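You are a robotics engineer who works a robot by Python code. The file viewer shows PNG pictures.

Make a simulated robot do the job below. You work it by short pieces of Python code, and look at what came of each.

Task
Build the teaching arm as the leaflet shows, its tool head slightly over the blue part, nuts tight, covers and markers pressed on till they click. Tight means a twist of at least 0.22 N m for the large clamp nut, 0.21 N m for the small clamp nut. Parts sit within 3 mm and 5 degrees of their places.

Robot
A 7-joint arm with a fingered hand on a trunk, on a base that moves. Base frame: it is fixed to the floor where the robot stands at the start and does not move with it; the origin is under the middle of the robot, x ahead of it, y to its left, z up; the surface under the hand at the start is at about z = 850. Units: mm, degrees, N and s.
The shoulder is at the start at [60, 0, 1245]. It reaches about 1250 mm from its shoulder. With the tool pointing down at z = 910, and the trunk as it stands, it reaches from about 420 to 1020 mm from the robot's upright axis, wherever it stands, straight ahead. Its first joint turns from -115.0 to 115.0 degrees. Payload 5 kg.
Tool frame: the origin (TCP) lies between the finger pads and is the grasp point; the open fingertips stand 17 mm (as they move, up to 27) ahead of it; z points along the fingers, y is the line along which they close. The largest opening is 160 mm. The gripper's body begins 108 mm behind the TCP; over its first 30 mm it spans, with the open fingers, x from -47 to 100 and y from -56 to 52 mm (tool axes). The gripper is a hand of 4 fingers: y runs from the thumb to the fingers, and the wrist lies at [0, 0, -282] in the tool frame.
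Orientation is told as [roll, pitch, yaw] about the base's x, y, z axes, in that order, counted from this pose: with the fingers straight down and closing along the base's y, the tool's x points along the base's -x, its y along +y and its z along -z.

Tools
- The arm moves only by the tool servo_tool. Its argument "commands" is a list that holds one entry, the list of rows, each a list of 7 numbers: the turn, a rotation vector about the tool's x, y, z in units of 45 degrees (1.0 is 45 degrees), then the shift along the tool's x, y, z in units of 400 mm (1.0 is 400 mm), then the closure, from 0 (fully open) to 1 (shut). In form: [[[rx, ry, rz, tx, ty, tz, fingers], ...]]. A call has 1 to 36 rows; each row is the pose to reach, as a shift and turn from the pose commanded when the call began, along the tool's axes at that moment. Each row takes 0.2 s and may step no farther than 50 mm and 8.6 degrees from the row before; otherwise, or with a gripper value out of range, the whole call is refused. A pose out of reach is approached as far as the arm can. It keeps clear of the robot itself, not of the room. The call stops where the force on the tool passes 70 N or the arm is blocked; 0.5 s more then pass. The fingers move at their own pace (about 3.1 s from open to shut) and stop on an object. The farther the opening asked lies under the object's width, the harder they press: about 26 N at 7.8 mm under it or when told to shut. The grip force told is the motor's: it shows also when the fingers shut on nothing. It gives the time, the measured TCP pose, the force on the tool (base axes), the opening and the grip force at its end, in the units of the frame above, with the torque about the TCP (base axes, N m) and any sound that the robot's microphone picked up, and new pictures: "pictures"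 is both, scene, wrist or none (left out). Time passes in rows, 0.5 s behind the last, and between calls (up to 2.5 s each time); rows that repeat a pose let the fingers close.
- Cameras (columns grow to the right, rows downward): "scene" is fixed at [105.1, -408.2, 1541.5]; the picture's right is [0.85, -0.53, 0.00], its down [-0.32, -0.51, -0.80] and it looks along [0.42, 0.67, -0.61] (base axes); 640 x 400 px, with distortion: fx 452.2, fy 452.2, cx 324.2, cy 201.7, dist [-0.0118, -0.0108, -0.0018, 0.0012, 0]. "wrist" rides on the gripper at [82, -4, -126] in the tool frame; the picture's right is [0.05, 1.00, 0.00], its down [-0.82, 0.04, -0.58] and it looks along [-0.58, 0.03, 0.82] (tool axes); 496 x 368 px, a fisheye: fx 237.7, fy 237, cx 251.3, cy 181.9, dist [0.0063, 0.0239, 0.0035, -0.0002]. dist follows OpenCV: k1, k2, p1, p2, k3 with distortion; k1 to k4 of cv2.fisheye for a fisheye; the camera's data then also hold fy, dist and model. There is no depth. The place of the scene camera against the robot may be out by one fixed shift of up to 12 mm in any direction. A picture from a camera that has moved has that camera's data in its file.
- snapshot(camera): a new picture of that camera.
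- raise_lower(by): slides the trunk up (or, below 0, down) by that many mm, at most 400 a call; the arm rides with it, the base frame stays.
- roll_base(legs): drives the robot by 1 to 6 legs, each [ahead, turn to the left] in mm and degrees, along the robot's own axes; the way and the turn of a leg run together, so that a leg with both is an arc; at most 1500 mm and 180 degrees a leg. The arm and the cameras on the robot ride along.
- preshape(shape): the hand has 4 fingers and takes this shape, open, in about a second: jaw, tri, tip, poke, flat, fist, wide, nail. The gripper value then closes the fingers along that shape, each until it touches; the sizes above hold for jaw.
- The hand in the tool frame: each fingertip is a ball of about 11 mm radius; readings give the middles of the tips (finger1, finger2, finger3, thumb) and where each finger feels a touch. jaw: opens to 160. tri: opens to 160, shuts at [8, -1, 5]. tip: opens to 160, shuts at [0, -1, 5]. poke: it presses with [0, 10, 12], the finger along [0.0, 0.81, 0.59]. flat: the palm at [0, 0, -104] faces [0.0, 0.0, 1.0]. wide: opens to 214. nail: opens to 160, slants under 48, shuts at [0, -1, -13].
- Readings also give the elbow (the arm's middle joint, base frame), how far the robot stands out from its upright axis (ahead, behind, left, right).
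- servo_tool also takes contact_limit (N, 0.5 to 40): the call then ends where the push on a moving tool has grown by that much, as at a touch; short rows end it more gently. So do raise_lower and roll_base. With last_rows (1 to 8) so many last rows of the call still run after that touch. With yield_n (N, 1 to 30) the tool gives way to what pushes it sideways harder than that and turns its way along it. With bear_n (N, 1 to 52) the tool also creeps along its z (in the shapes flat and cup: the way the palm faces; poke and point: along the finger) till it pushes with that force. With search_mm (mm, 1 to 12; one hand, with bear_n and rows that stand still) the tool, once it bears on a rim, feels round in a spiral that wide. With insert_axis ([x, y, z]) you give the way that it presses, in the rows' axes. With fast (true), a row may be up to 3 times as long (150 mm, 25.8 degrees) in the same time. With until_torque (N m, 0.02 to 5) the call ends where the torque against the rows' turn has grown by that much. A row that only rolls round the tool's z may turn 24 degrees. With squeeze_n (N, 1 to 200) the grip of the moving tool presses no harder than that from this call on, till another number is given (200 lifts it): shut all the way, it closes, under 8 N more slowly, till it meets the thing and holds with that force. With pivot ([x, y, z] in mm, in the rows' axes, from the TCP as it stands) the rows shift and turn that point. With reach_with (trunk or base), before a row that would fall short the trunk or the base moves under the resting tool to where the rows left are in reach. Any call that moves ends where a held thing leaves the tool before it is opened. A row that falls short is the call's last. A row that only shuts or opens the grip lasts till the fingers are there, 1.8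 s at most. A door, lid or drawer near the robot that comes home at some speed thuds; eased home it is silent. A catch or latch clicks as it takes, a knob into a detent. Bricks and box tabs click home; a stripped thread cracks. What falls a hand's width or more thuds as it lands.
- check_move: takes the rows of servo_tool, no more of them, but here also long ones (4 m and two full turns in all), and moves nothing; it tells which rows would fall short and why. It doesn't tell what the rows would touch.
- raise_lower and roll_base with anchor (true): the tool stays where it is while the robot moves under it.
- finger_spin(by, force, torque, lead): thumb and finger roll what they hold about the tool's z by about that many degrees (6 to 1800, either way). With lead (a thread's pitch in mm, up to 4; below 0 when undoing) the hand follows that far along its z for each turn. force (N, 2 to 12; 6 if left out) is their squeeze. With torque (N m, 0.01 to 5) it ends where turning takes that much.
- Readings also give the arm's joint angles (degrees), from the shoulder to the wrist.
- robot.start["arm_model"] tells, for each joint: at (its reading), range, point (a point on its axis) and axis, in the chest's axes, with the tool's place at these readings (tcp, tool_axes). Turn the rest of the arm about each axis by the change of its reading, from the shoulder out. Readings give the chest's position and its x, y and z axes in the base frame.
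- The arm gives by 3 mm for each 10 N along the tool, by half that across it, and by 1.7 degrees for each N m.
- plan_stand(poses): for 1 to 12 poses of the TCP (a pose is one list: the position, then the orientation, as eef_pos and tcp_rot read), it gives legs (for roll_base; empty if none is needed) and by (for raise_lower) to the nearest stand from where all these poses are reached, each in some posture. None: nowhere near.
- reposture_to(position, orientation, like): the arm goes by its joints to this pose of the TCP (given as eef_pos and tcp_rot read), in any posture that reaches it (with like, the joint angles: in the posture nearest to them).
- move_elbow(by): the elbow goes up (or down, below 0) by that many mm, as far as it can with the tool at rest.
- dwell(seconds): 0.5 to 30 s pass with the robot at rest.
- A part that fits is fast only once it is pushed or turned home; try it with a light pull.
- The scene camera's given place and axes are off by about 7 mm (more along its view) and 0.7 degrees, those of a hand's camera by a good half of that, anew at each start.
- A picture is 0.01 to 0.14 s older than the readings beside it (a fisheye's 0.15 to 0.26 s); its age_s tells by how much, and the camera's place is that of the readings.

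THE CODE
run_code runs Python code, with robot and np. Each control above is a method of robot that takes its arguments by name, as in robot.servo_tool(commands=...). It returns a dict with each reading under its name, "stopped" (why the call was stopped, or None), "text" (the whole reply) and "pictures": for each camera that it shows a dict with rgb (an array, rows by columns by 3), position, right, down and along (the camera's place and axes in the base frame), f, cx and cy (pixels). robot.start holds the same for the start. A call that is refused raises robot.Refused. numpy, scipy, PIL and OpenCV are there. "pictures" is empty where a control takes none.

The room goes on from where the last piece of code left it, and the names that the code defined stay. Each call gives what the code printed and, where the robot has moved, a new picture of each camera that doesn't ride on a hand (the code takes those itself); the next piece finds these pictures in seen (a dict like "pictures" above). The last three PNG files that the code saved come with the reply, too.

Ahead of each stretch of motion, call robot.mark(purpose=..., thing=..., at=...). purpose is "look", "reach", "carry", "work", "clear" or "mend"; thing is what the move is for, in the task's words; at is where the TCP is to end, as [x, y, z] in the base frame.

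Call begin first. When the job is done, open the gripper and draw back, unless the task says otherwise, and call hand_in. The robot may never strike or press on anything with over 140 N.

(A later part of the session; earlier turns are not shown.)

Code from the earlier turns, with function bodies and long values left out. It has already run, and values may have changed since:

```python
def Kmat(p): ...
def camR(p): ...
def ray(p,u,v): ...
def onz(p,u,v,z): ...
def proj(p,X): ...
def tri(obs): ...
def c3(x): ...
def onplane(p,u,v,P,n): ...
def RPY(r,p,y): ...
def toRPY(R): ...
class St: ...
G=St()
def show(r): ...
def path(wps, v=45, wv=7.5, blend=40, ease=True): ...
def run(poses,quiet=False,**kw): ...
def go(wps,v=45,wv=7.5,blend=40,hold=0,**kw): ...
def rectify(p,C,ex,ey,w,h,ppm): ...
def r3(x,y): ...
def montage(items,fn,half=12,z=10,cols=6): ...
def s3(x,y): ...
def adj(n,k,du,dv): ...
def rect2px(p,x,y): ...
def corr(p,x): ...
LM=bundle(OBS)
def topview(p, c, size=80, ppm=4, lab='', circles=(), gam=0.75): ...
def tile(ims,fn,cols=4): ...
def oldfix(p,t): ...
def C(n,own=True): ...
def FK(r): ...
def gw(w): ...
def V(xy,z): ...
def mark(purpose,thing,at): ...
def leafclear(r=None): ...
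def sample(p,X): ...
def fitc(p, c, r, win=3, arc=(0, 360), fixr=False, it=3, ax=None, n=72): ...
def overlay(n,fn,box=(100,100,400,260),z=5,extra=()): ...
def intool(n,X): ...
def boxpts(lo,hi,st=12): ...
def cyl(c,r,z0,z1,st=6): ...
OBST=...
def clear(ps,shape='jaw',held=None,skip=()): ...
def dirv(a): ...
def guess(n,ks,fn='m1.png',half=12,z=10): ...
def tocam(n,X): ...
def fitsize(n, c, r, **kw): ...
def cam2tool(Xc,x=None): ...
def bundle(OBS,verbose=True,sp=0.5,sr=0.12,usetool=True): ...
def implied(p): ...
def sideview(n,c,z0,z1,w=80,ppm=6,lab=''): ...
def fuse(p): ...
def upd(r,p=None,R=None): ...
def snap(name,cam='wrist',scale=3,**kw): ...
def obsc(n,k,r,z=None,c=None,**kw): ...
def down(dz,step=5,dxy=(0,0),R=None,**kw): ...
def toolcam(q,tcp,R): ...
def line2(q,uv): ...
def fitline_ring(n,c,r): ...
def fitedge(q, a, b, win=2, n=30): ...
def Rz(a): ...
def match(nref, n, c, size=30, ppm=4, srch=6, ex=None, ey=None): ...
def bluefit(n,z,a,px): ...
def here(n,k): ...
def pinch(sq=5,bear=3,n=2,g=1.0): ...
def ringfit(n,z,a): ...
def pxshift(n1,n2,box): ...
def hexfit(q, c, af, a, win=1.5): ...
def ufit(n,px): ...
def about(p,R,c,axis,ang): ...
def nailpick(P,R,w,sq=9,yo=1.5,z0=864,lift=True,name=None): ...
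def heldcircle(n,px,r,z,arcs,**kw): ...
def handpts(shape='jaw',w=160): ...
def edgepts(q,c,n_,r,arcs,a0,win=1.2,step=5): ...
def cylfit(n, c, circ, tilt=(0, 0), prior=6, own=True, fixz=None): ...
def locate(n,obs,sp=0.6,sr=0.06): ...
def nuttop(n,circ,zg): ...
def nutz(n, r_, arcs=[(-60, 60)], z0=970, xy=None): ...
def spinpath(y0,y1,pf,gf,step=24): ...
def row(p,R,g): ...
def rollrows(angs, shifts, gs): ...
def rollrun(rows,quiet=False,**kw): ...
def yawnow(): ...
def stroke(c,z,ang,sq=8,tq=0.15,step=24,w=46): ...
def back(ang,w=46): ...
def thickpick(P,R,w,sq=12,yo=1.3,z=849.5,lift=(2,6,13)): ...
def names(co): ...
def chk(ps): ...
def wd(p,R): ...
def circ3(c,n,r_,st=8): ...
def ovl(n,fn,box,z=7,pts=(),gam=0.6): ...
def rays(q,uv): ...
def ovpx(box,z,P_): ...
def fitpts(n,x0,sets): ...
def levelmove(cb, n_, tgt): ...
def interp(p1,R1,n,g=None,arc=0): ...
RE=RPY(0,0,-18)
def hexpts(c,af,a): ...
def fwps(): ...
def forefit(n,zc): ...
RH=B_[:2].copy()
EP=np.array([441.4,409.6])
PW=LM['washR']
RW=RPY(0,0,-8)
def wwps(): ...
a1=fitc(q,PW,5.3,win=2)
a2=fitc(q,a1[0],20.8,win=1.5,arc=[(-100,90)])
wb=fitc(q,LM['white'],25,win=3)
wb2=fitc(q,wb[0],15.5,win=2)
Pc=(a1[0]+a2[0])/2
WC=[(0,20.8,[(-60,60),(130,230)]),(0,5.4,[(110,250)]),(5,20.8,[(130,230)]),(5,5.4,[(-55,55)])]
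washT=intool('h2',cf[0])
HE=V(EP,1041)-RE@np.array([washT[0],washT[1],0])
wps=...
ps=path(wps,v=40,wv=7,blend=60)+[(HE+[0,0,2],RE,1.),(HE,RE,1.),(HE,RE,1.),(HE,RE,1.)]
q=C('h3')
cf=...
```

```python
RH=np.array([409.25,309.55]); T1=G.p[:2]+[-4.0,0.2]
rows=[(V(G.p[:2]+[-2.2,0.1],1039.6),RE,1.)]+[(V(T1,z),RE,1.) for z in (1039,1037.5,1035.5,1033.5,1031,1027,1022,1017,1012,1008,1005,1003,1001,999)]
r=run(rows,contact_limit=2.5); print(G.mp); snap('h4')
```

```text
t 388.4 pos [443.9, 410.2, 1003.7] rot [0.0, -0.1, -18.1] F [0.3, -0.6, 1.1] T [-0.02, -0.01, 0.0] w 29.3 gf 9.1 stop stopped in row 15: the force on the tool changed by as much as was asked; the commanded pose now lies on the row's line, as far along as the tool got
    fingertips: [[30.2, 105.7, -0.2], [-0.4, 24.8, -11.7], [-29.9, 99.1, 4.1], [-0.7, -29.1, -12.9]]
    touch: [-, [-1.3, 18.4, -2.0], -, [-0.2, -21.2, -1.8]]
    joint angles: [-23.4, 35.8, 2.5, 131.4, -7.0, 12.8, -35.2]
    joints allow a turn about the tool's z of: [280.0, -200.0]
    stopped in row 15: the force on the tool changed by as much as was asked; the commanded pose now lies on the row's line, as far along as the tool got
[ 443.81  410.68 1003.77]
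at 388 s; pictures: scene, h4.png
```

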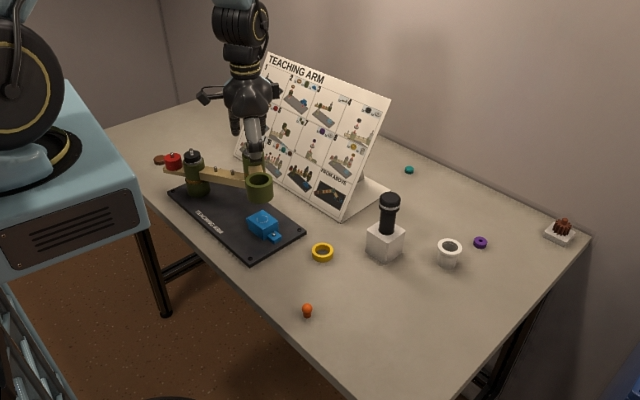

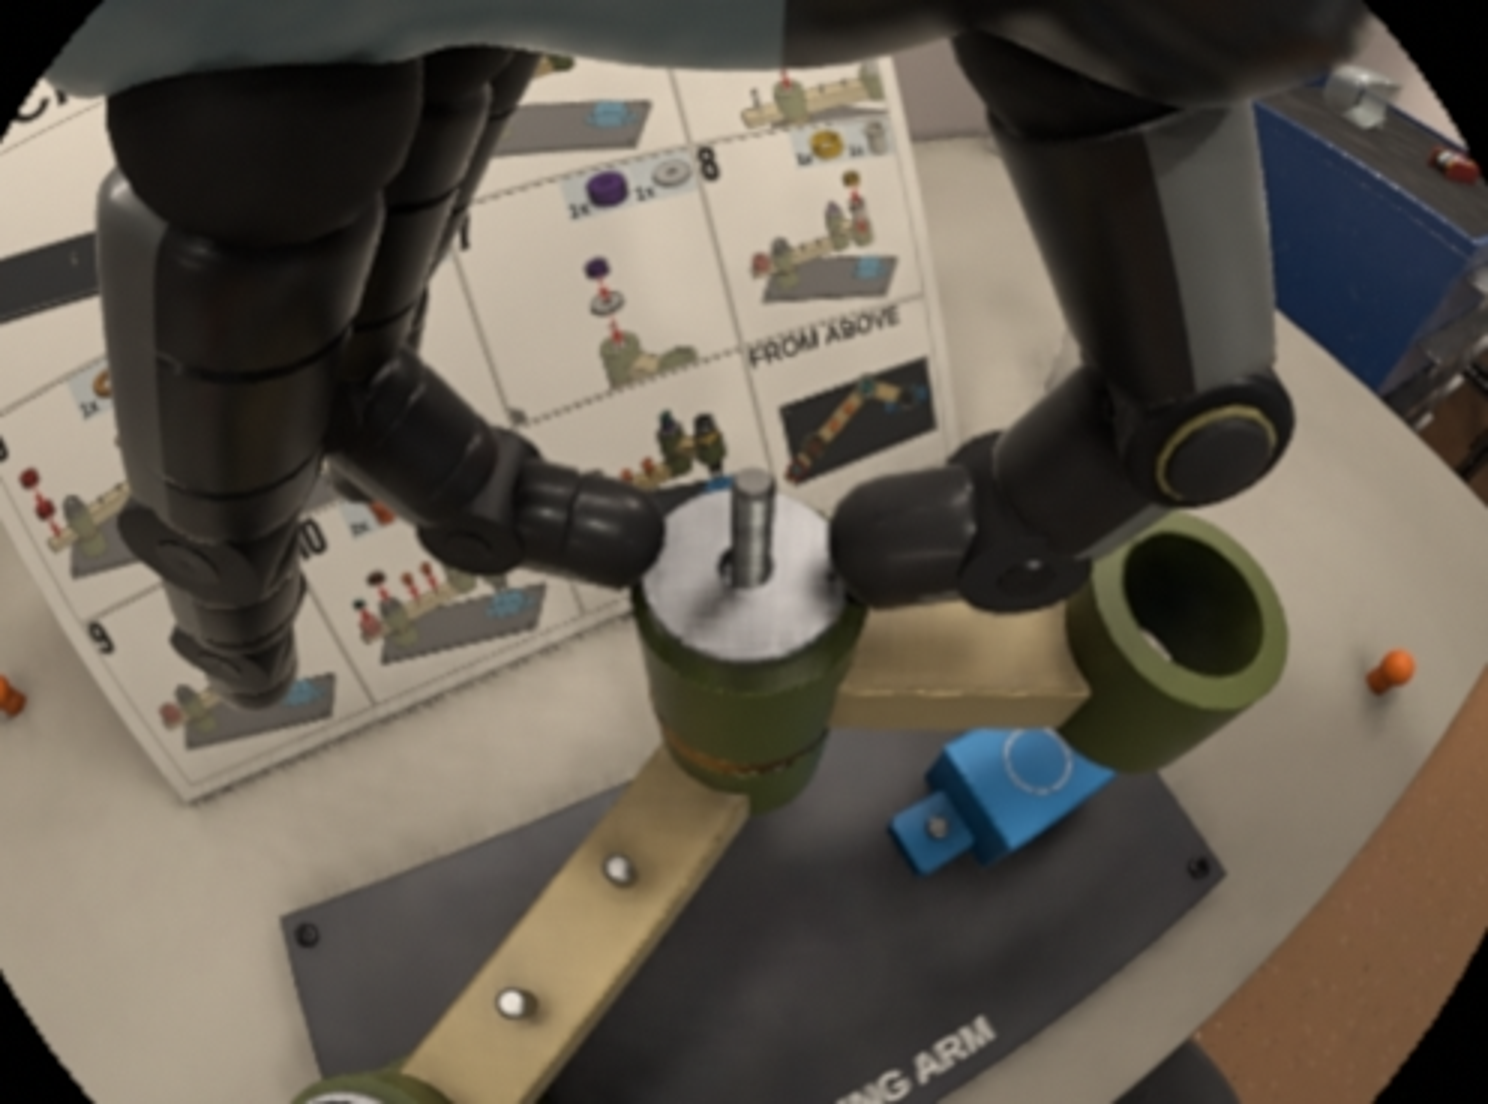

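```python
q=C('h1'); GB=[onz(q,*r3(*a),z_) for a,z_ in (((961,180),866),((1005,236),866),((1008,261),851),((1055,258),851))]; print(GB)
OBST['gear']=cyl((GB[1][0]+25,GB[1][1]-20),42,851,900)
OBST['epost']=np.r_[cyl(EP,25,910,1003),cyl(EP,21,1003,1008),cyl(EP,4,1003,1035)]
OBST['fore']=np.r_[cyl(RH,28,960,1003),np.concatenate([cyl(EP+(RH-EP)*t,15,965,983) for t in (0.35,0.5,0.65)])]
PN=LM['purple']; RN=RPY(0,0,25); p0=G.p.copy(); R1=G.R.copy()
wps=[(p0+[0,0,62],R1,gw(46)),(V((462,190),1072),RPY(0,0,-8),gw(44)),(V((600,40),1060),RPY(0,0,5),gw(42)),(V((790,28),1000),RN,gw(40)),(V(PN[:2],882),RN,gw(38))]
ps=path(wps,v=48,wv=7.5,blend=50)
print(len(ps),clear(ps[1:],'nail'),[round(wd(a,b)) for a,b,_ in ps]); chk(ps)
print(clear([(V(PN[:2],850),RN,gw(38))],'nail'))
```

```text
[array([1005.65,  -16.42,  866.  ]), array([949.9, -17.8, 866. ]), array([953.5 , -24.71, 851.  ]), array([959.34, -52.04, 851.  ])]
18 {'leaflet': 90, 'tool': 29, 'white': 33, 'epost': 28, 'fore': 60, 'purple': 18, 'gear': 75} [472, 461, 446, 434, 428, 431, 453, 486, 521, 559, 603, 648, 692, 736, 771, 787, 798, 803]
every row is in reach
fingertips at the last pose, as now bent (base frame): [[732.0, 112.0, 880.0], [793.0, 52.0, 892.0], [789.0, 132.0, 876.0], [816.0, 3.0, 893.0]]
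{'tool': 70, 'white': 32, 'purple': 6, 'gear': 75}
at 388 s; pictures: scene
```

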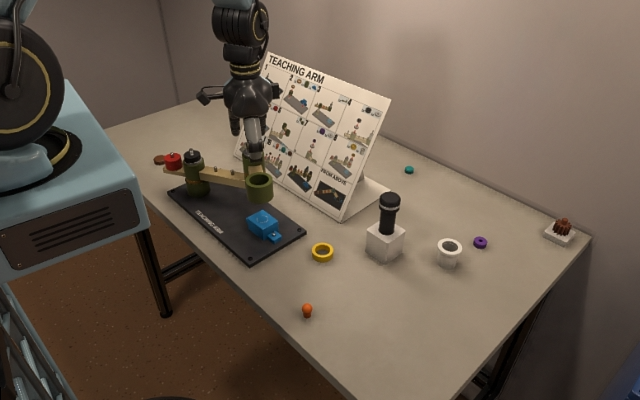

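```python
mark('clear','washer',p0+[0,0,62])
r=run([(p0+[0,0,0.5],R1,gw(46))]*2+[(p0+[0,0,2],R1,gw(46)),(p0+[0,0,14],R1,gw(46))],quiet=True); print(r['grip_width'])
mark('reach','small clamp nut',V(PN[:2],850))
wps[0]=(p0+[0,0,66],R1,gw(46)); wps[2]=(V((600,35),1066),RPY(0,0,5),gw(42))
ps=path(wps,v=48,wv=7.5,blend=40); print(clear(ps[1:],'nail'))
r=run(ps+[ps[-1]]*2); snap('i1')
```

```text
47.6
{'leaflet': 93, 'tool': 31, 'white': 33, 'epost': 34, 'fore': 66, 'purple': 18, 'gear': 75}
t 395.4 pos [803.3, 31.9, 877.7] rot [0.0, 0.2, 25.1] F [-0.8, 0.3, 0.5] T [-0.03, -0.02, 0.02] w 39.0 gf 0.0 stop None
    mean force: [0.07, -0.17, -0.25]
    fingertips: [[29.8, 124.5, -15.0], [0.6, 30.6, -12.0], [-29.9, 124.7, -15.5], [0.0, -31.8, -13.6]]
    joint angles: [25.0, 67.5, 16.3, 77.5, -24.8, 38.7, -109.3]
    joints allow a turn about the tool's z of: [330.0, -80.0]
at 395 s; pictures: scene, i1.png
```

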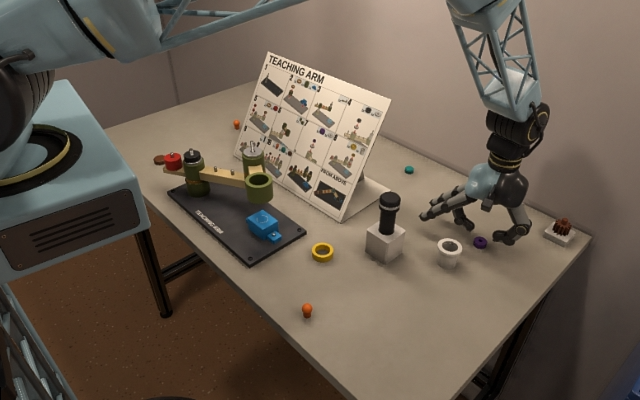

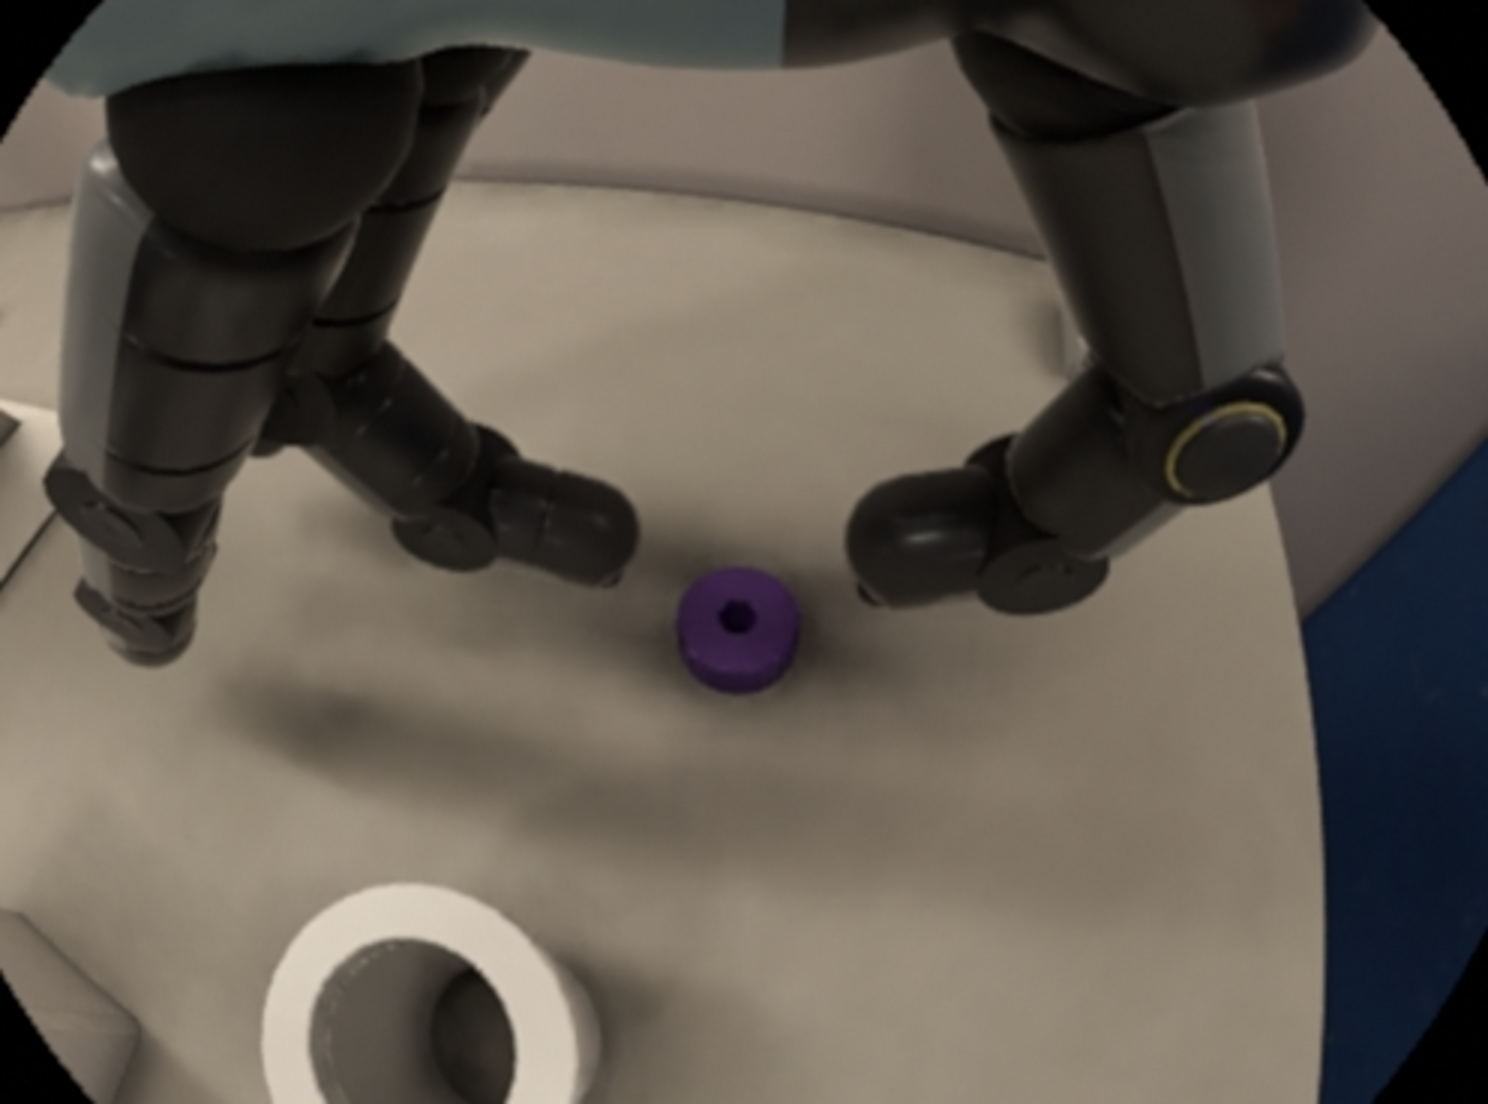

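```python
q=C('i1'); a1=fitc(q,PN,4.3,win=2); a2=fitc(q,a1[0],13.8,win=1.5,arc=[(25-90,25+90)]); a3=fitc(q,V(a1[0][:2],851),13.8,win=1.5,arc=[(205-70,205+70)],fixr=True); print(a1,a2,a3,intool('i1',a1[0]))
Pc=(a1[0]+a2[0])/2
T1=V(Pc[:2],0)+RN@np.array([0,1.3,0])
r=run([(V(T1[:2],z),RN,gw(35)) for z in (873,866,860,856,853,851,849,847)],contact_limit=3,quiet=True); print('touch',G.mp,RN.T@(G.mp-V(T1[:2],850)),r['stopped'] is not None)
r=pinch(10,3,n=5)
if r['grip_width']>12 and r['grasp_force']>4:
    mark('carry','small clamp nut',V(EP,1018))
    p0=G.p.copy(); r=run([(p0+[0,0,z],RN,1.0) for z in (0.5,1,1.8,3,4.6,7,11,18)]+[(p0+[0,0,18],RN,1.0)])
snap('i2')
```

```text
(array([802.77,  31.99, 863.7 ]), 4.14, 0.09) (array([802.67,  31.86, 863.7 ]), 13.84, 0.08) (array([803.24,  32.  , 851.  ]), 13.8, 0.11) [ 0.76  0.65 15.15]
touch [802.53  32.24 849.4 ] [ 0.04 -0.93  0.6 ] False
t 399.9 pos [800.5, 34.5, 850.7] rot [1.0, -0.1, 25.0] F [-1.4, 3.3, 5.3] T [0.6, 0.27, -0.02] w 22.8 gf 10.1 stop None
    mean force: [-1.42, 2.92, 5.26]
    fingertips: [[29.9, 114.5, -6.7], [-0.3, 20.8, -12.0], [-29.6, 112.3, -6.2], [0.3, -25.2, -14.2]]
    touch: [[29.3, 113.9, 3.3], [-1.8, 12.8, -12.4], [-29.6, 111.4, 3.1], [-1.6, -14.7, -14.4]]
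    joint angles: [25.5, 70.2, 16.7, 76.2, -24.7, 37.7, -110.0]
    joints allow a turn about the tool's z of: [330.0, -80.0]
t 402.3 pos [802.1, 32.7, 865.1] rot [0.0, -0.3, 24.9] F [0.0, 0.1, -0.6] T [0.01, 0.01, -0.02] w 22.8 gf 10.4 stop None
    fingertips: [[30.3, 106.9, -1.2], [-0.3, 20.8, -12.0], [-29.1, 95.1, 3.8], [0.3, -25.2, -14.2]]
    touch: [-, [-2.7, 12.8, -11.5], -, [-2.3, -15.2, -13.8]]
    joint angles: [25.1, 68.4, 16.2, 77.6, -25.1, 37.3, -109.1]
    joints allow a turn about the tool's z of: [340.0, -80.0]
at 402 s; pictures: scene, i2.png
```

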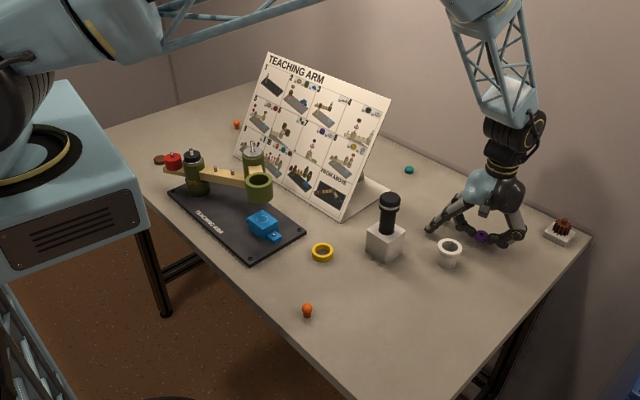

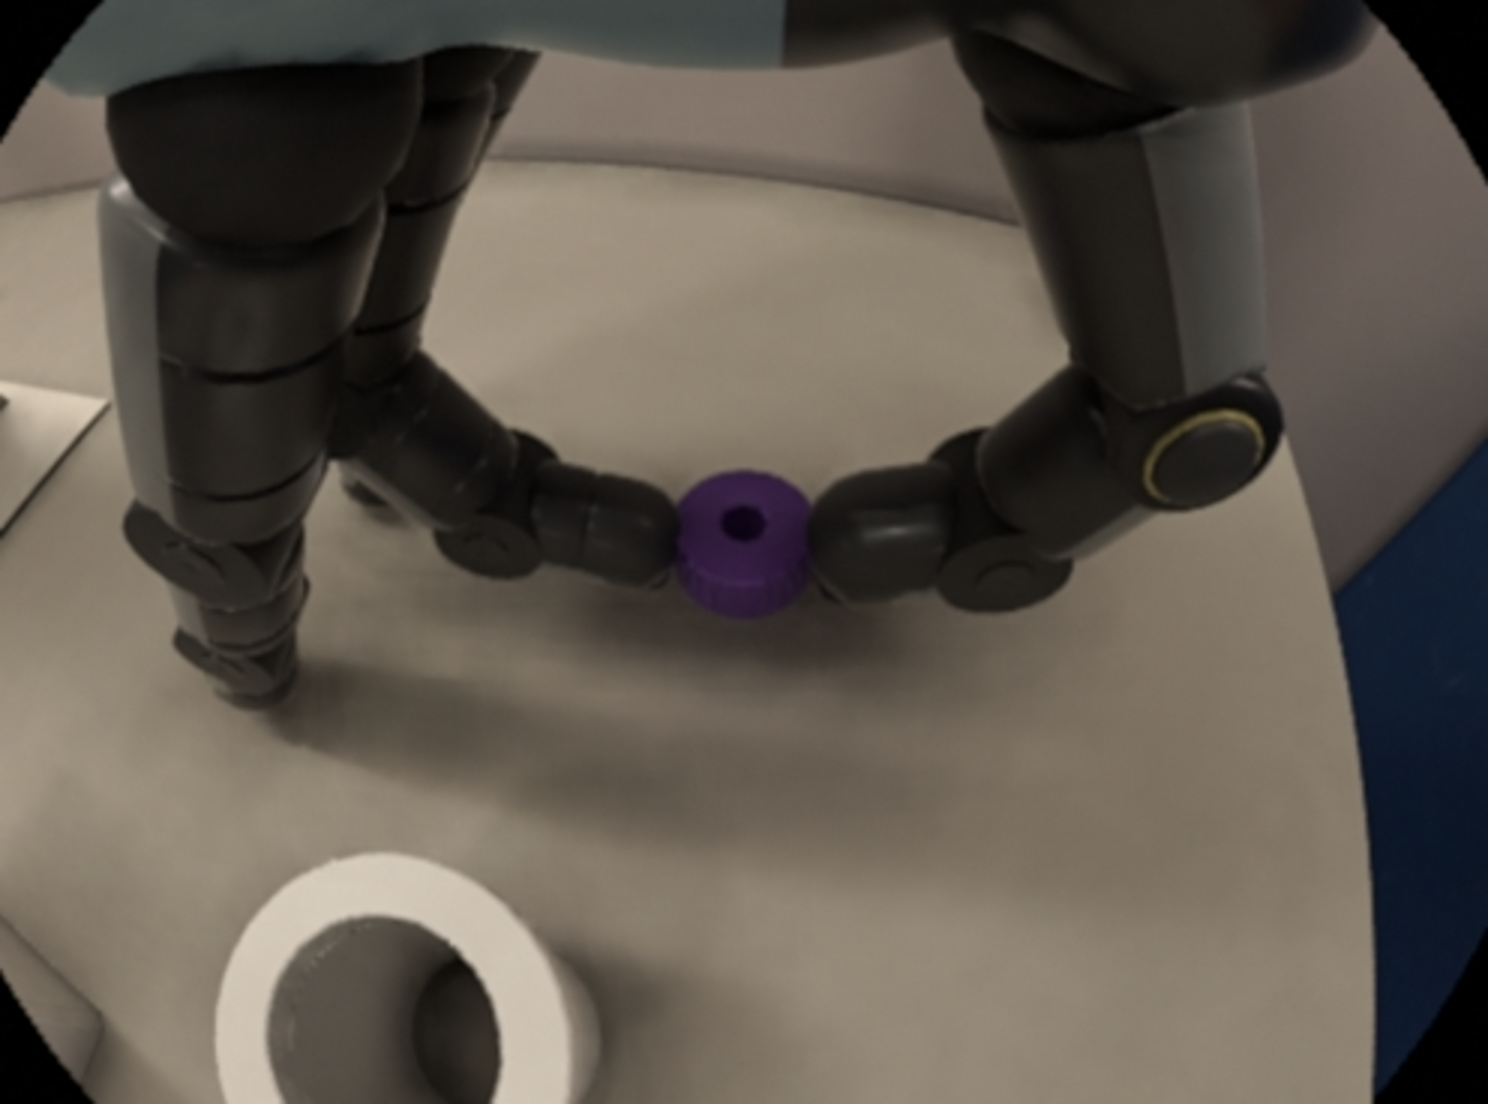

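```python
LM.pop('purple'); OBST.pop('purple')
q=C('i2'); NC=[(0,13.8,[(-60,60),(130,230)]),(0,4.25,[(0,360)]),(12.7,13.8,[(120,240)])]
cf=cylfit('i2',onz(q,*r3(743,523),G.mp[2]+14),NC,prior=10); nutT=intool('i2',cf[0]); print(cf,nutT)
ovl('i2','ov0.png',(210,145,285,225),8,[np.r_[circ3(cf[0],cf[2],13.8),circ3(cf[0],cf[2],4.25,20)],circ3(cf[0]-12.7*cf[2],cf[2],13.8)])
RS=RPY(0,0,108); HE=V(EP,1040)-RS@np.array([-2.0,nutT[1],0])
wps=[(V((800,35),925),RN,1.),(V((765,40),1025),RPY(0,0,35),1.),(V((600,70),1062),RPY(0,0,58),1.),(V((475,200),1066),RPY(0,0,85),1.),(V(HE[:2]+[0,-25],1062),RS,1.),(HE+[0,0,8],RS,1.)]
ps=path(wps,v=42,wv=7,blend=60)+[(HE+[0,0,2],RS,1.),(HE,RS,1.),(HE,RS,1.),(HE,RS,1.)]; print(len(ps),clear(ps,'nail')); chk(ps)
```

```text
(array([805.21,  33.82, 880.04]), array([-1.39, -0.63]), array([-0.02,  0.02,  1.  ]), 0.13) [ -3.11  -0.07 -13.9 ]
23 {'leaflet': 96, 'post': 114, 'tool': 30, 'white': 34, 'link': 106, 'epost': 4, 'fore': 42, 'gear': 78}
every row is in reach
fingertips at the last pose, as now bent (base frame): [[350.0, 348.0, 1041.0], [423.0, 402.0, 1053.0], [343.0, 408.0, 1037.0], [466.0, 417.0, 1055.0]]
at 402 s; pictures: scene, ov0.png
```

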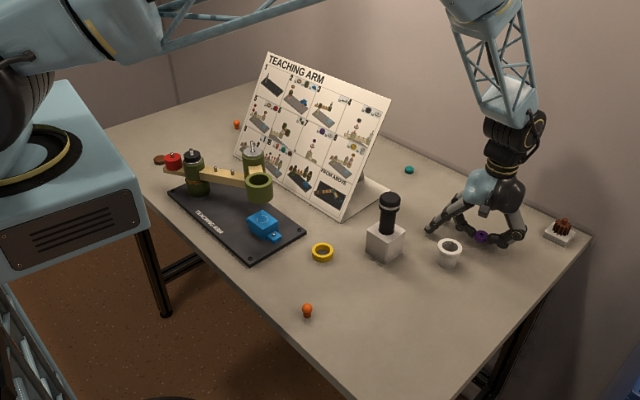

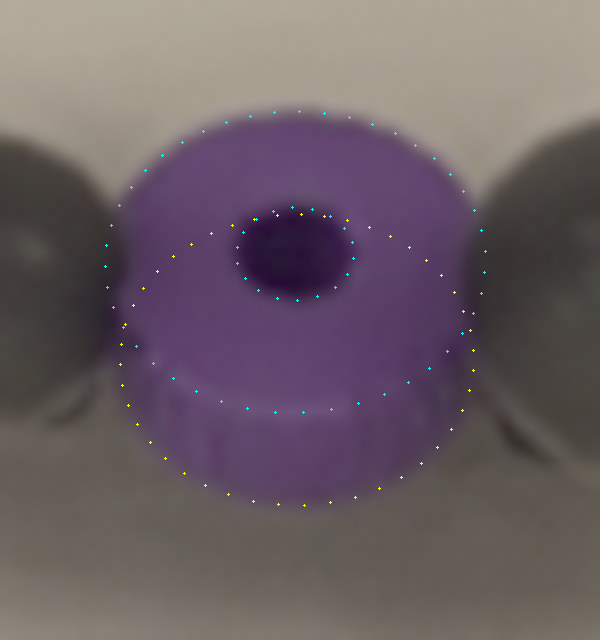

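```python
HE=V(EP,1040)-RS@np.array([nutT[0],nutT[1],0])
wps[-2:]=[(V(HE[:2]+[0,-25],1062),RS,1.),(HE+[0,0,8],RS,1.)]
ps=path(wps,v=42,wv=7,blend=60)+[(HE+[0,0,2],RS,1.),(HE,RS,1.),(HE,RS,1.),(HE,RS,1.)]
r=run(ps); snap('i3')
```

```text
t 407.1 pos [442.0, 408.0, 1040.2] rot [-0.4, -0.2, 107.8] F [0.1, -0.2, -1.0] T [-0.02, 0.0, -0.01] w 23.0 gf 4.3 stop None
    mean force: [0.39, -0.3, -0.09]
    fingertips: [[29.9, 112.2, -3.3], [0.2, 21.8, -12.0], [-30.1, 102.4, 0.7], [0.3, -25.2, -14.2]]
    touch: [-, [-2.4, 13.5, -11.5], -, [-2.0, -14.7, -13.2]]
    joint angles: [2.5, 35.4, 31.8, 132.4, -48.8, 23.7, -122.6]
    joints allow a turn about the tool's z of: [360.0, -70.0]
at 407 s; pictures: scene, i3.png
```

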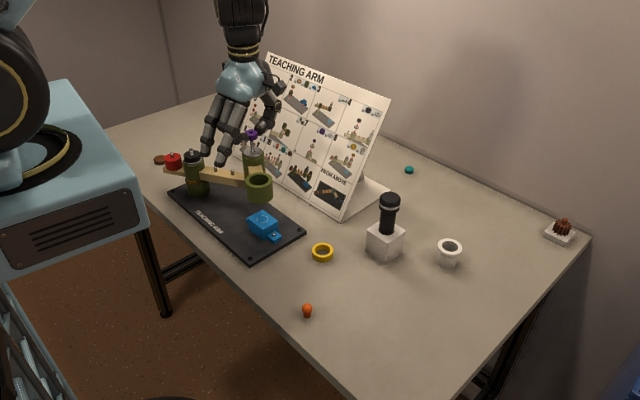

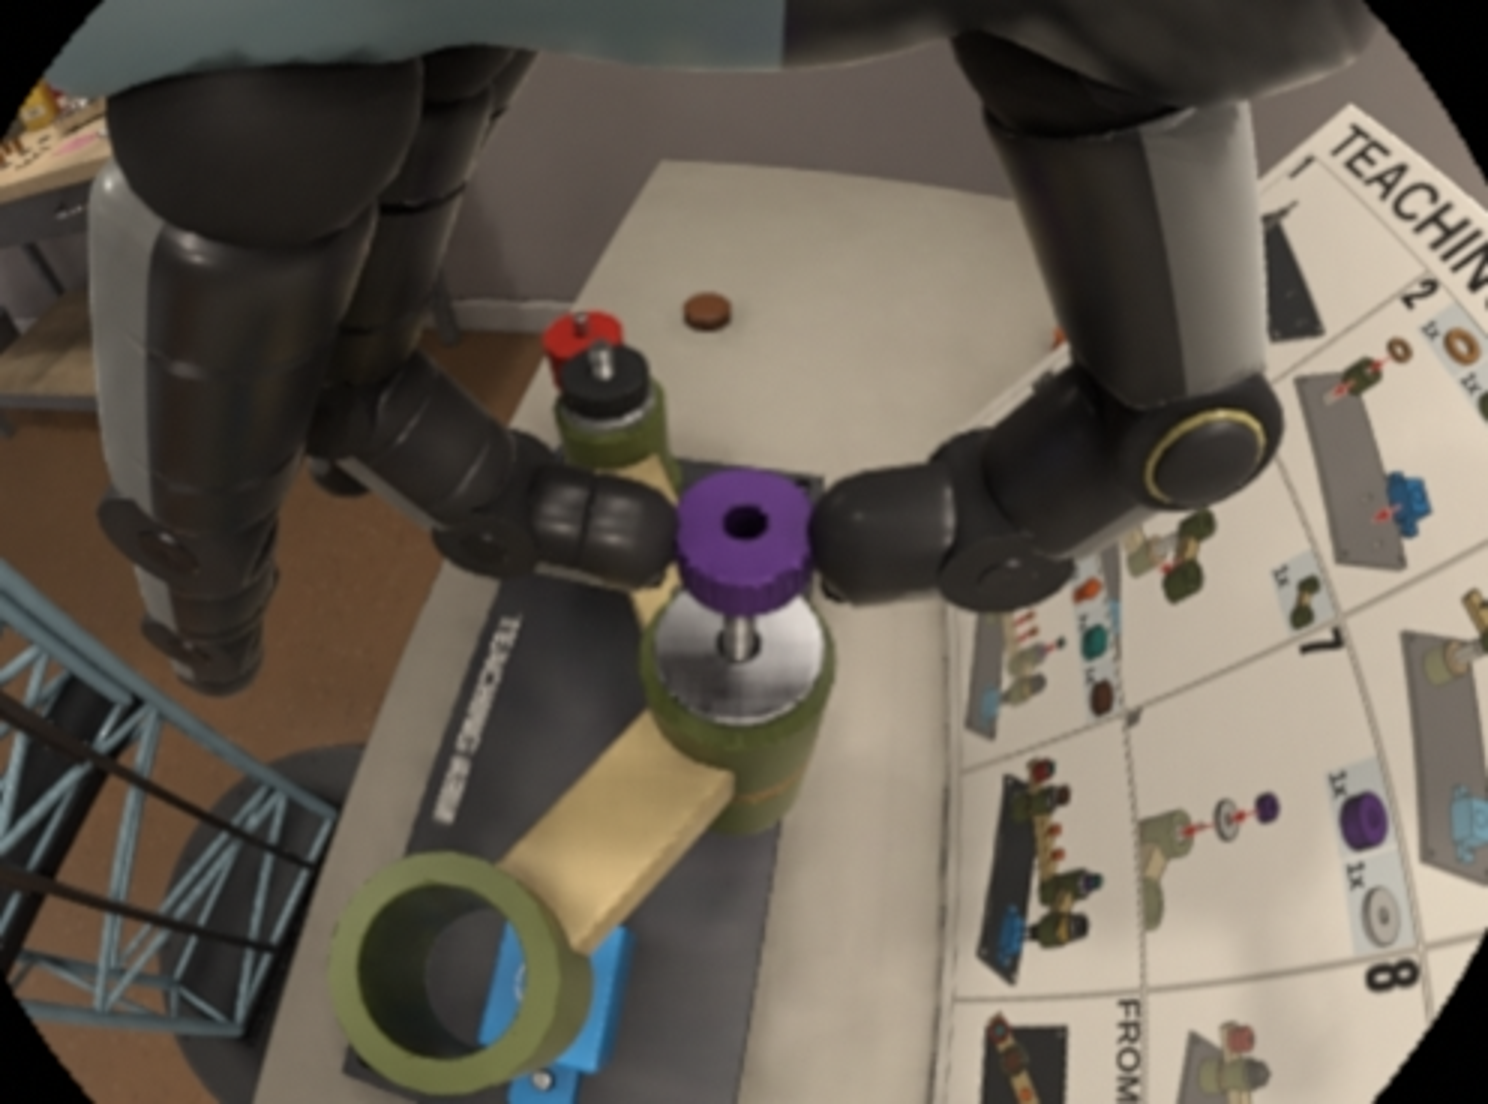

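```python
LM['rhub']=V(RH,1003); LM['ehub']=V(EP,1003); LM['tailpin']=np.array([300.1,572.1,963.4])
q=C('i3'); a1=fitc(q,V(RH,1003),27.8,win=3); a2=fitc(q,a1[0],20,win=2); hb=fitc(q,V(EP,1003),25,win=2.5,arc=[(108+75,108+285)],fixr=True); print(a1,a2,hb)
locate('i3',{'pin2':r3(542,1079),'post':r3(599,354),'tailpin':r3(582,320),'brown':r3(707,307),'sc2':r3(802,484),'ehub':tuple(proj(q,hb[0])[0])})
q=C('i3'); print(G.mp)
cf=cylfit('i3',onz(q,*r3(745,522),G.mp[2]+14),NC,prior=10); print(cf,intool('i3',cf[0]),cf[0]-12.7*cf[2])
print(fitc(q,V(RH,1003),27.8,win=3),fitc(q,V(EP,1003),25,win=2.5,arc=[(108+75,108+285)],fixr=True), 'washer',fitc(q,V(EP,1008),20.8,win=2.5,arc=[(108+45,108+315)]))
ovl('i3','ov.png',(205,110,295,220),9,[np.r_[circ3(cf[0],cf[2],13.8),circ3(cf[0],cf[2],4.25,20)],np.r_[circ3(cf[0]-12.7*cf[2],cf[2],13.8),circ3(cf[0]-12.7*cf[2],cf[2],4.25,20)],circ3(V(EP,1034.5),[0,0,1],3.5,20),np.r_[circ3(V(EP,1008),[0,0,1],3.9,20),circ3(V(EP,1020),[0,0,1],3.9,20)],circ3(V(EP,1003),[0,0,1],25)])
```

```text
(array([ 408.46,  309.38, 1003.  ]), 27.83, 0.11) (array([ 408.61,  309.48, 1003.  ]), 20.15, 0.07) (array([ 441.35,  408.8 , 1003.  ]), 25.0, 0.23)
DP [-0.33  0.78 -1.19 -0.01  0.05  0.  ] {'pin2': np.float64(0.3), 'post': np.float64(2.4), 'tailpin': np.float64(0.5), 'brown': np.float64(0.8), 'sc2': np.float64(1.0), 'ehub': np.float64(0.2)}
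[ 442.09  407.96 1040.5 ]
(array([ 441.62,  411.  , 1055.89]), array([ 0.12, -4.38]), array([ 0.03, -0.07,  1.  ]), 0.21) [ -3.1   -0.55 -15.38] [ 441.3   411.91 1043.23]
(array([ 408.09,  309.21, 1003.  ]), 28.1, 0.1) (array([ 441.46,  409.39, 1003.  ]), 25.0, 0.21) washer (array([ 441.25,  410.07, 1008.  ]), 21.26, 0.14)
at 407 s; pictures: ov.png
```

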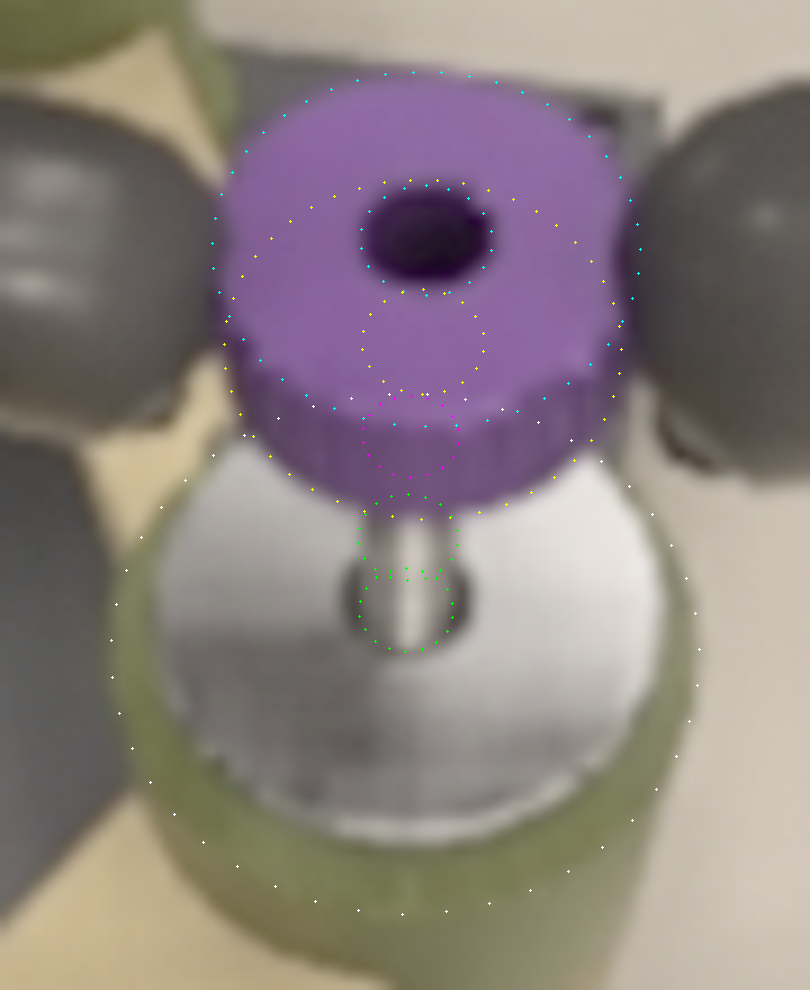

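```python
T1=G.p[:2]+[0.1,-2.3]
rows=[(V(G.p[:2]+[0,-1.5],1039.5),RS,1.)]+[(V(T1,z),RS,1.) for z in (1038.3,1036.8,1035.3,1033.8,1032,1030,1027.5,1025,1022,1019,1016,1013,1010)]
r=run(rows,contact_limit=2); print(G.mp,T1); snap('i4')
```

```text
t 410.3 pos [442.7, 406.4, 1011.3] rot [0.2, 0.1, 108.2] F [-1.2, 0.2, 1.0] T [-0.02, -0.02, -0.01] w 23.0 gf 4.5 stop None
    fingertips: [[30.0, 106.1, -0.3], [-0.3, 21.1, -11.9], [-30.1, 102.4, 0.7], [0.3, -25.2, -14.2]]
    touch: [-, [-2.0, 12.7, -11.9], -, [-3.1, -15.0, -13.6]]
    joint angles: [-1.0, 38.4, 27.4, 131.9, -52.9, 21.1, -119.5]
    joints allow a turn about the tool's z of: [360.0, -70.0]
[ 442.28  405.68 1010.86] [442.19 405.66]
at 410 s; pictures: scene, i4.png
```

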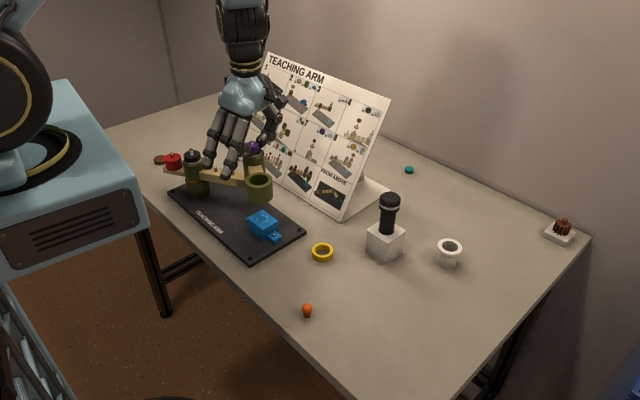

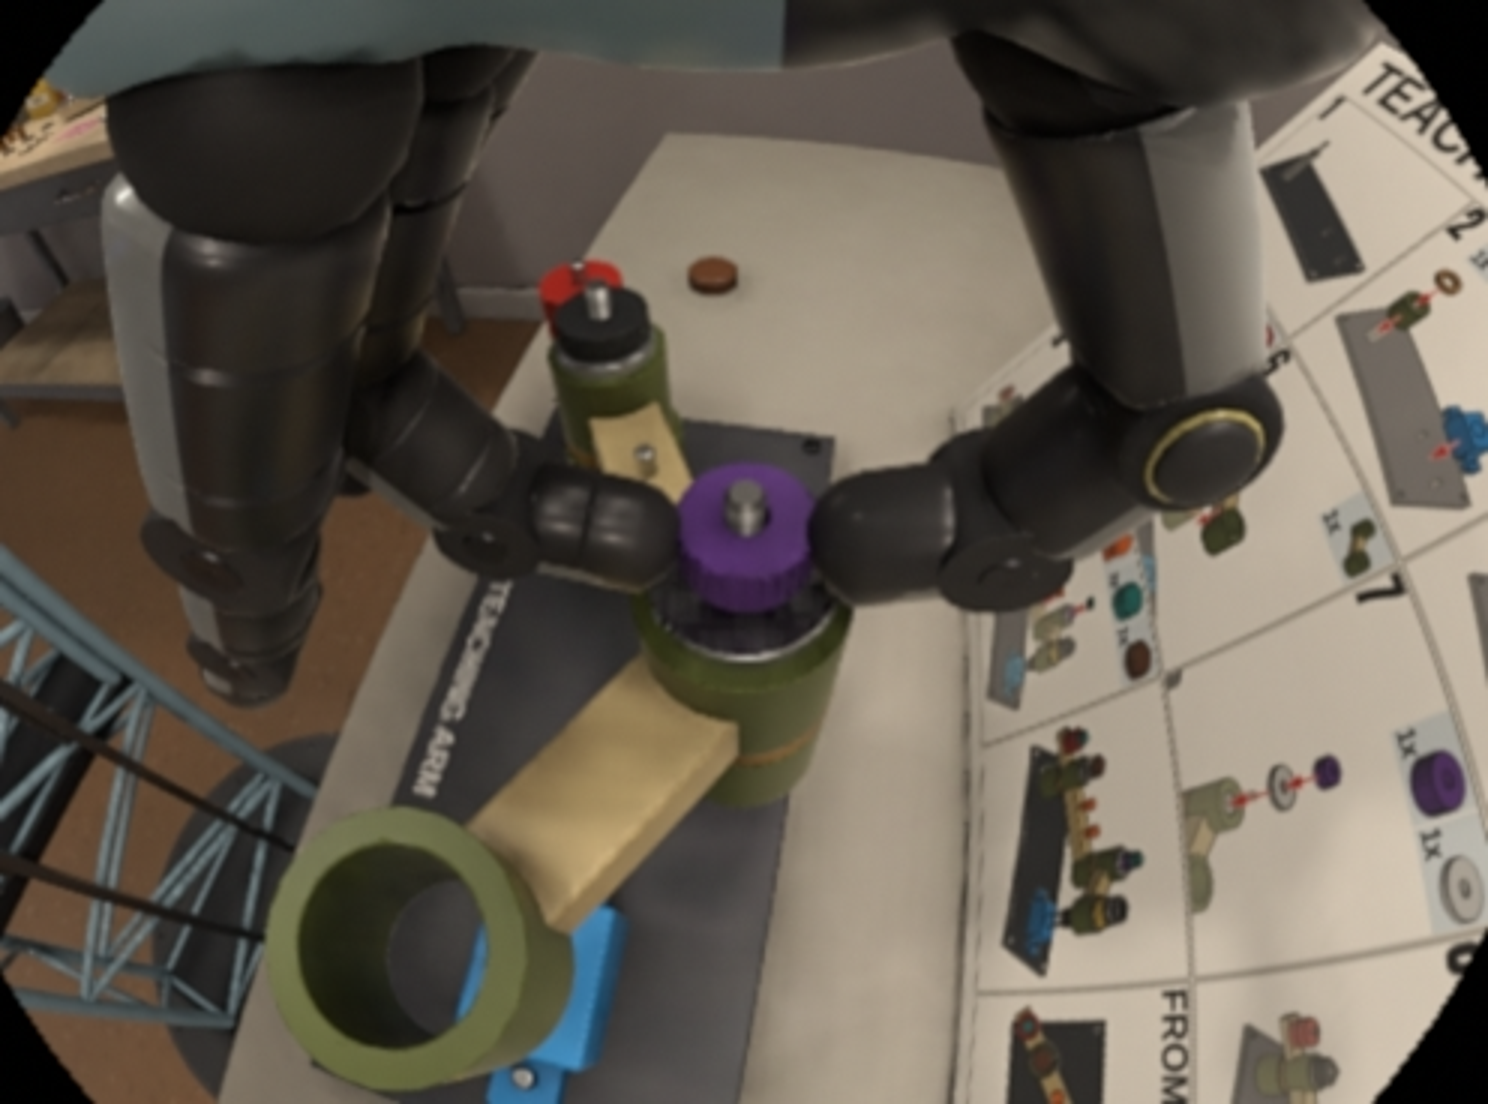

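```python
q=C('i4',own=False); print('raw: stud',onz(q,*r3(746,491),1034.5),'hub',fitc(q,V(EP,1003),25,win=2.5,arc=[(108+110,108+250)],fixr=True))
locate('i4',{'pin2':r3(523,1078),'post':r3(597,288),'tailpin':r3(578,268),'brown':r3(712,270),'sc2':r3(811,445),'estud':r3(746,491),'pinA':r3(646,453)})
q=C('i4'); print(G.mp)
cf=cylfit('i4',onz(q,*r3(745,518),G.mp[2]+15),[(0,13.8,[(-60,60),(130,230)]),(12.7,13.8,[(120,240)])],prior=3); print(cf,intool('i4',cf[0]),cf[0]-12.7*cf[2])
print(nutz('i4',13.8,z0=1026,xy=EP), fitc(q,V(RH,1003),27.8,win=3))
```

```text
raw: stud [ 442.15  409.45 1034.5 ] hub (array([ 441.98,  409.16, 1003.  ]), 25.0, 0.26)
DP [ 0.48  0.2  -1.4  -0.09  0.03  0.01] {'pin2': np.float64(0.4), 'post': np.float64(1.7), 'tailpin': np.float64(1.7), 'brown': np.float64(0.6), 'sc2': np.float64(0.3), 'estud': np.float64(0.5), 'pinA': np.float64(0.6)}
[ 442.67  406.31 1010.95]
(array([ 442.18,  408.68, 1028.63]), array([-0.62, -1.93]), array([ 0.  , -0.04,  1.  ]), 0.11) [ -2.39  -0.25 -17.69] [ 442.18  409.13 1015.94]
1027.9000000000024 (array([ 408.32,  309.7 , 1003.  ]), 27.66, 0.15)
at 410 s; pictures: none, as the robot has not moved
```

```python
RH=np.array([408.5,309.6]); CN=np.array([441.8,409.5])
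for yw in (108,112,116,-140,-145,-150,-155):
    R_=RPY(0,0,yw); m=1e9
    for sx in (-30,30):
        for yy in np.arange(92,126,2): m=min(m,np.linalg.norm((V(CN,0)+R_@np.array([sx,yy,0]))[:2]-RH)-28-12)
    print(yw,round(m,1))
d_=V(CN,1010.5)-G.p
print(robot.check_move(commands=[rollrows(np.linspace(0,252,12)[1:],[d_]*11,[1.]*11)])['text'])
print(clear([(V(CN,1009),RPY(0,0,yw),gw(36)) for yw in range(-144,109,12)],'nail',skip=('epost',)))
```

```text
108 22.1
112 15.5
116 8.7
-140 30.2
-145 21.9
-150 13.6
-155 5.2
every row is in reach
fingertips at the last pose, as now bent (base frame): [[529.0, 341.0, 1010.0], [455.0, 392.0, 1022.0], [479.0, 308.0, 1009.0], [428.0, 429.0, 1024.0]]
{'leaflet': 29, 'post': 27, 'blue': 111, 'link': 75, 'reds': 78, 'fore': 8, 'foot': 85}
at 410 s; pictures: scene
```

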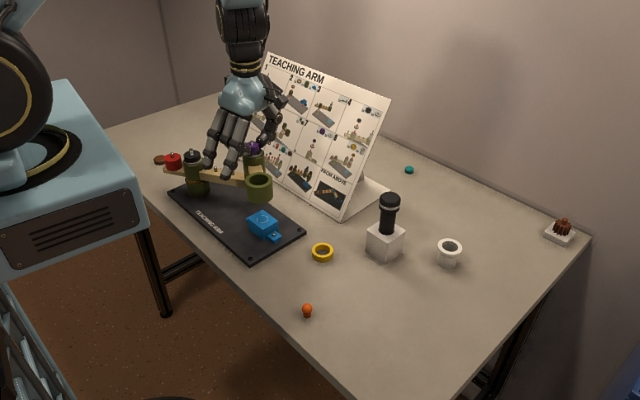

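```python
mark('work','small clamp nut',V(CN,1009))
z3=np.zeros(3); d_=V(CN,1011.5)-G.p
rows=rollrows([0,0,0,0],[z3,d_*0.6,d_,d_],[gw(35),gw(35),gw(35),1.])
r=rollrun(rows,squeeze_n=8); print(G.mp)
y0=yawnow(); d_=V(CN,1011.2)-G.p; d_=np.clip(d_,-0.6,0.6)
r=rollrun(rollrows([0],[d_],[1.])+rollrows(np.linspace(0,250,12)[1:],[d_]*11,[1.]*11),squeeze_n=8,until_torque=0.12); print((y0-yawnow())%360,G.mp)
snap('i5'); print(nutz('i5',13.8,z0=1026,xy=EP))
```

```text
t 413.3 pos [441.0, 409.0, 1009.6] rot [0.2, 0.1, 108.2] F [-1.5, 0.1, 0.6] T [-0.01, 0.0, -0.03] w 24.3 gf 7.9 stop None
    fingertips: [[30.1, 112.0, -5.2], [-0.3, 21.1, -11.9], [-30.2, 114.0, -6.8], [-0.6, -25.6, -14.1]]
    touch: [-, [1.2, 12.3, -12.8], -, [-2.7, -14.6, -15.0]]
    joint angles: [-1.5, 38.5, 27.3, 131.8, -53.0, 21.0, -119.0]
    joints allow a turn about the tool's z of: [360.0, -70.0]
[ 440.97  408.71 1009.69]
t 416.2 pos [442.2, 407.9, 1011.8] rot [0.1, -0.2, -142.3] F [-0.3, -1.4, -0.4] T [0.03, 0.0, 0.07] w 20.4 gf 8.2 stop None
    fingertips: [[29.8, 94.0, 4.0], [0.6, 20.1, -10.7], [-30.4, 95.1, 4.3], [-0.1, -24.7, -14.7]]
    touch: [-, [0.9, 12.0, -11.1], -, [0.1, -13.8, -14.0]]
    joint angles: [-44.6, 37.0, -21.8, 131.6, 44.2, 18.6, 41.1]
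    joints allow a turn about the tool's z of: [160.0, -320.0]
250.52314158223095 [ 442.33  408.2  1011.53]
1025.800000000002
at 416 s; pictures: scene, i5.png
```

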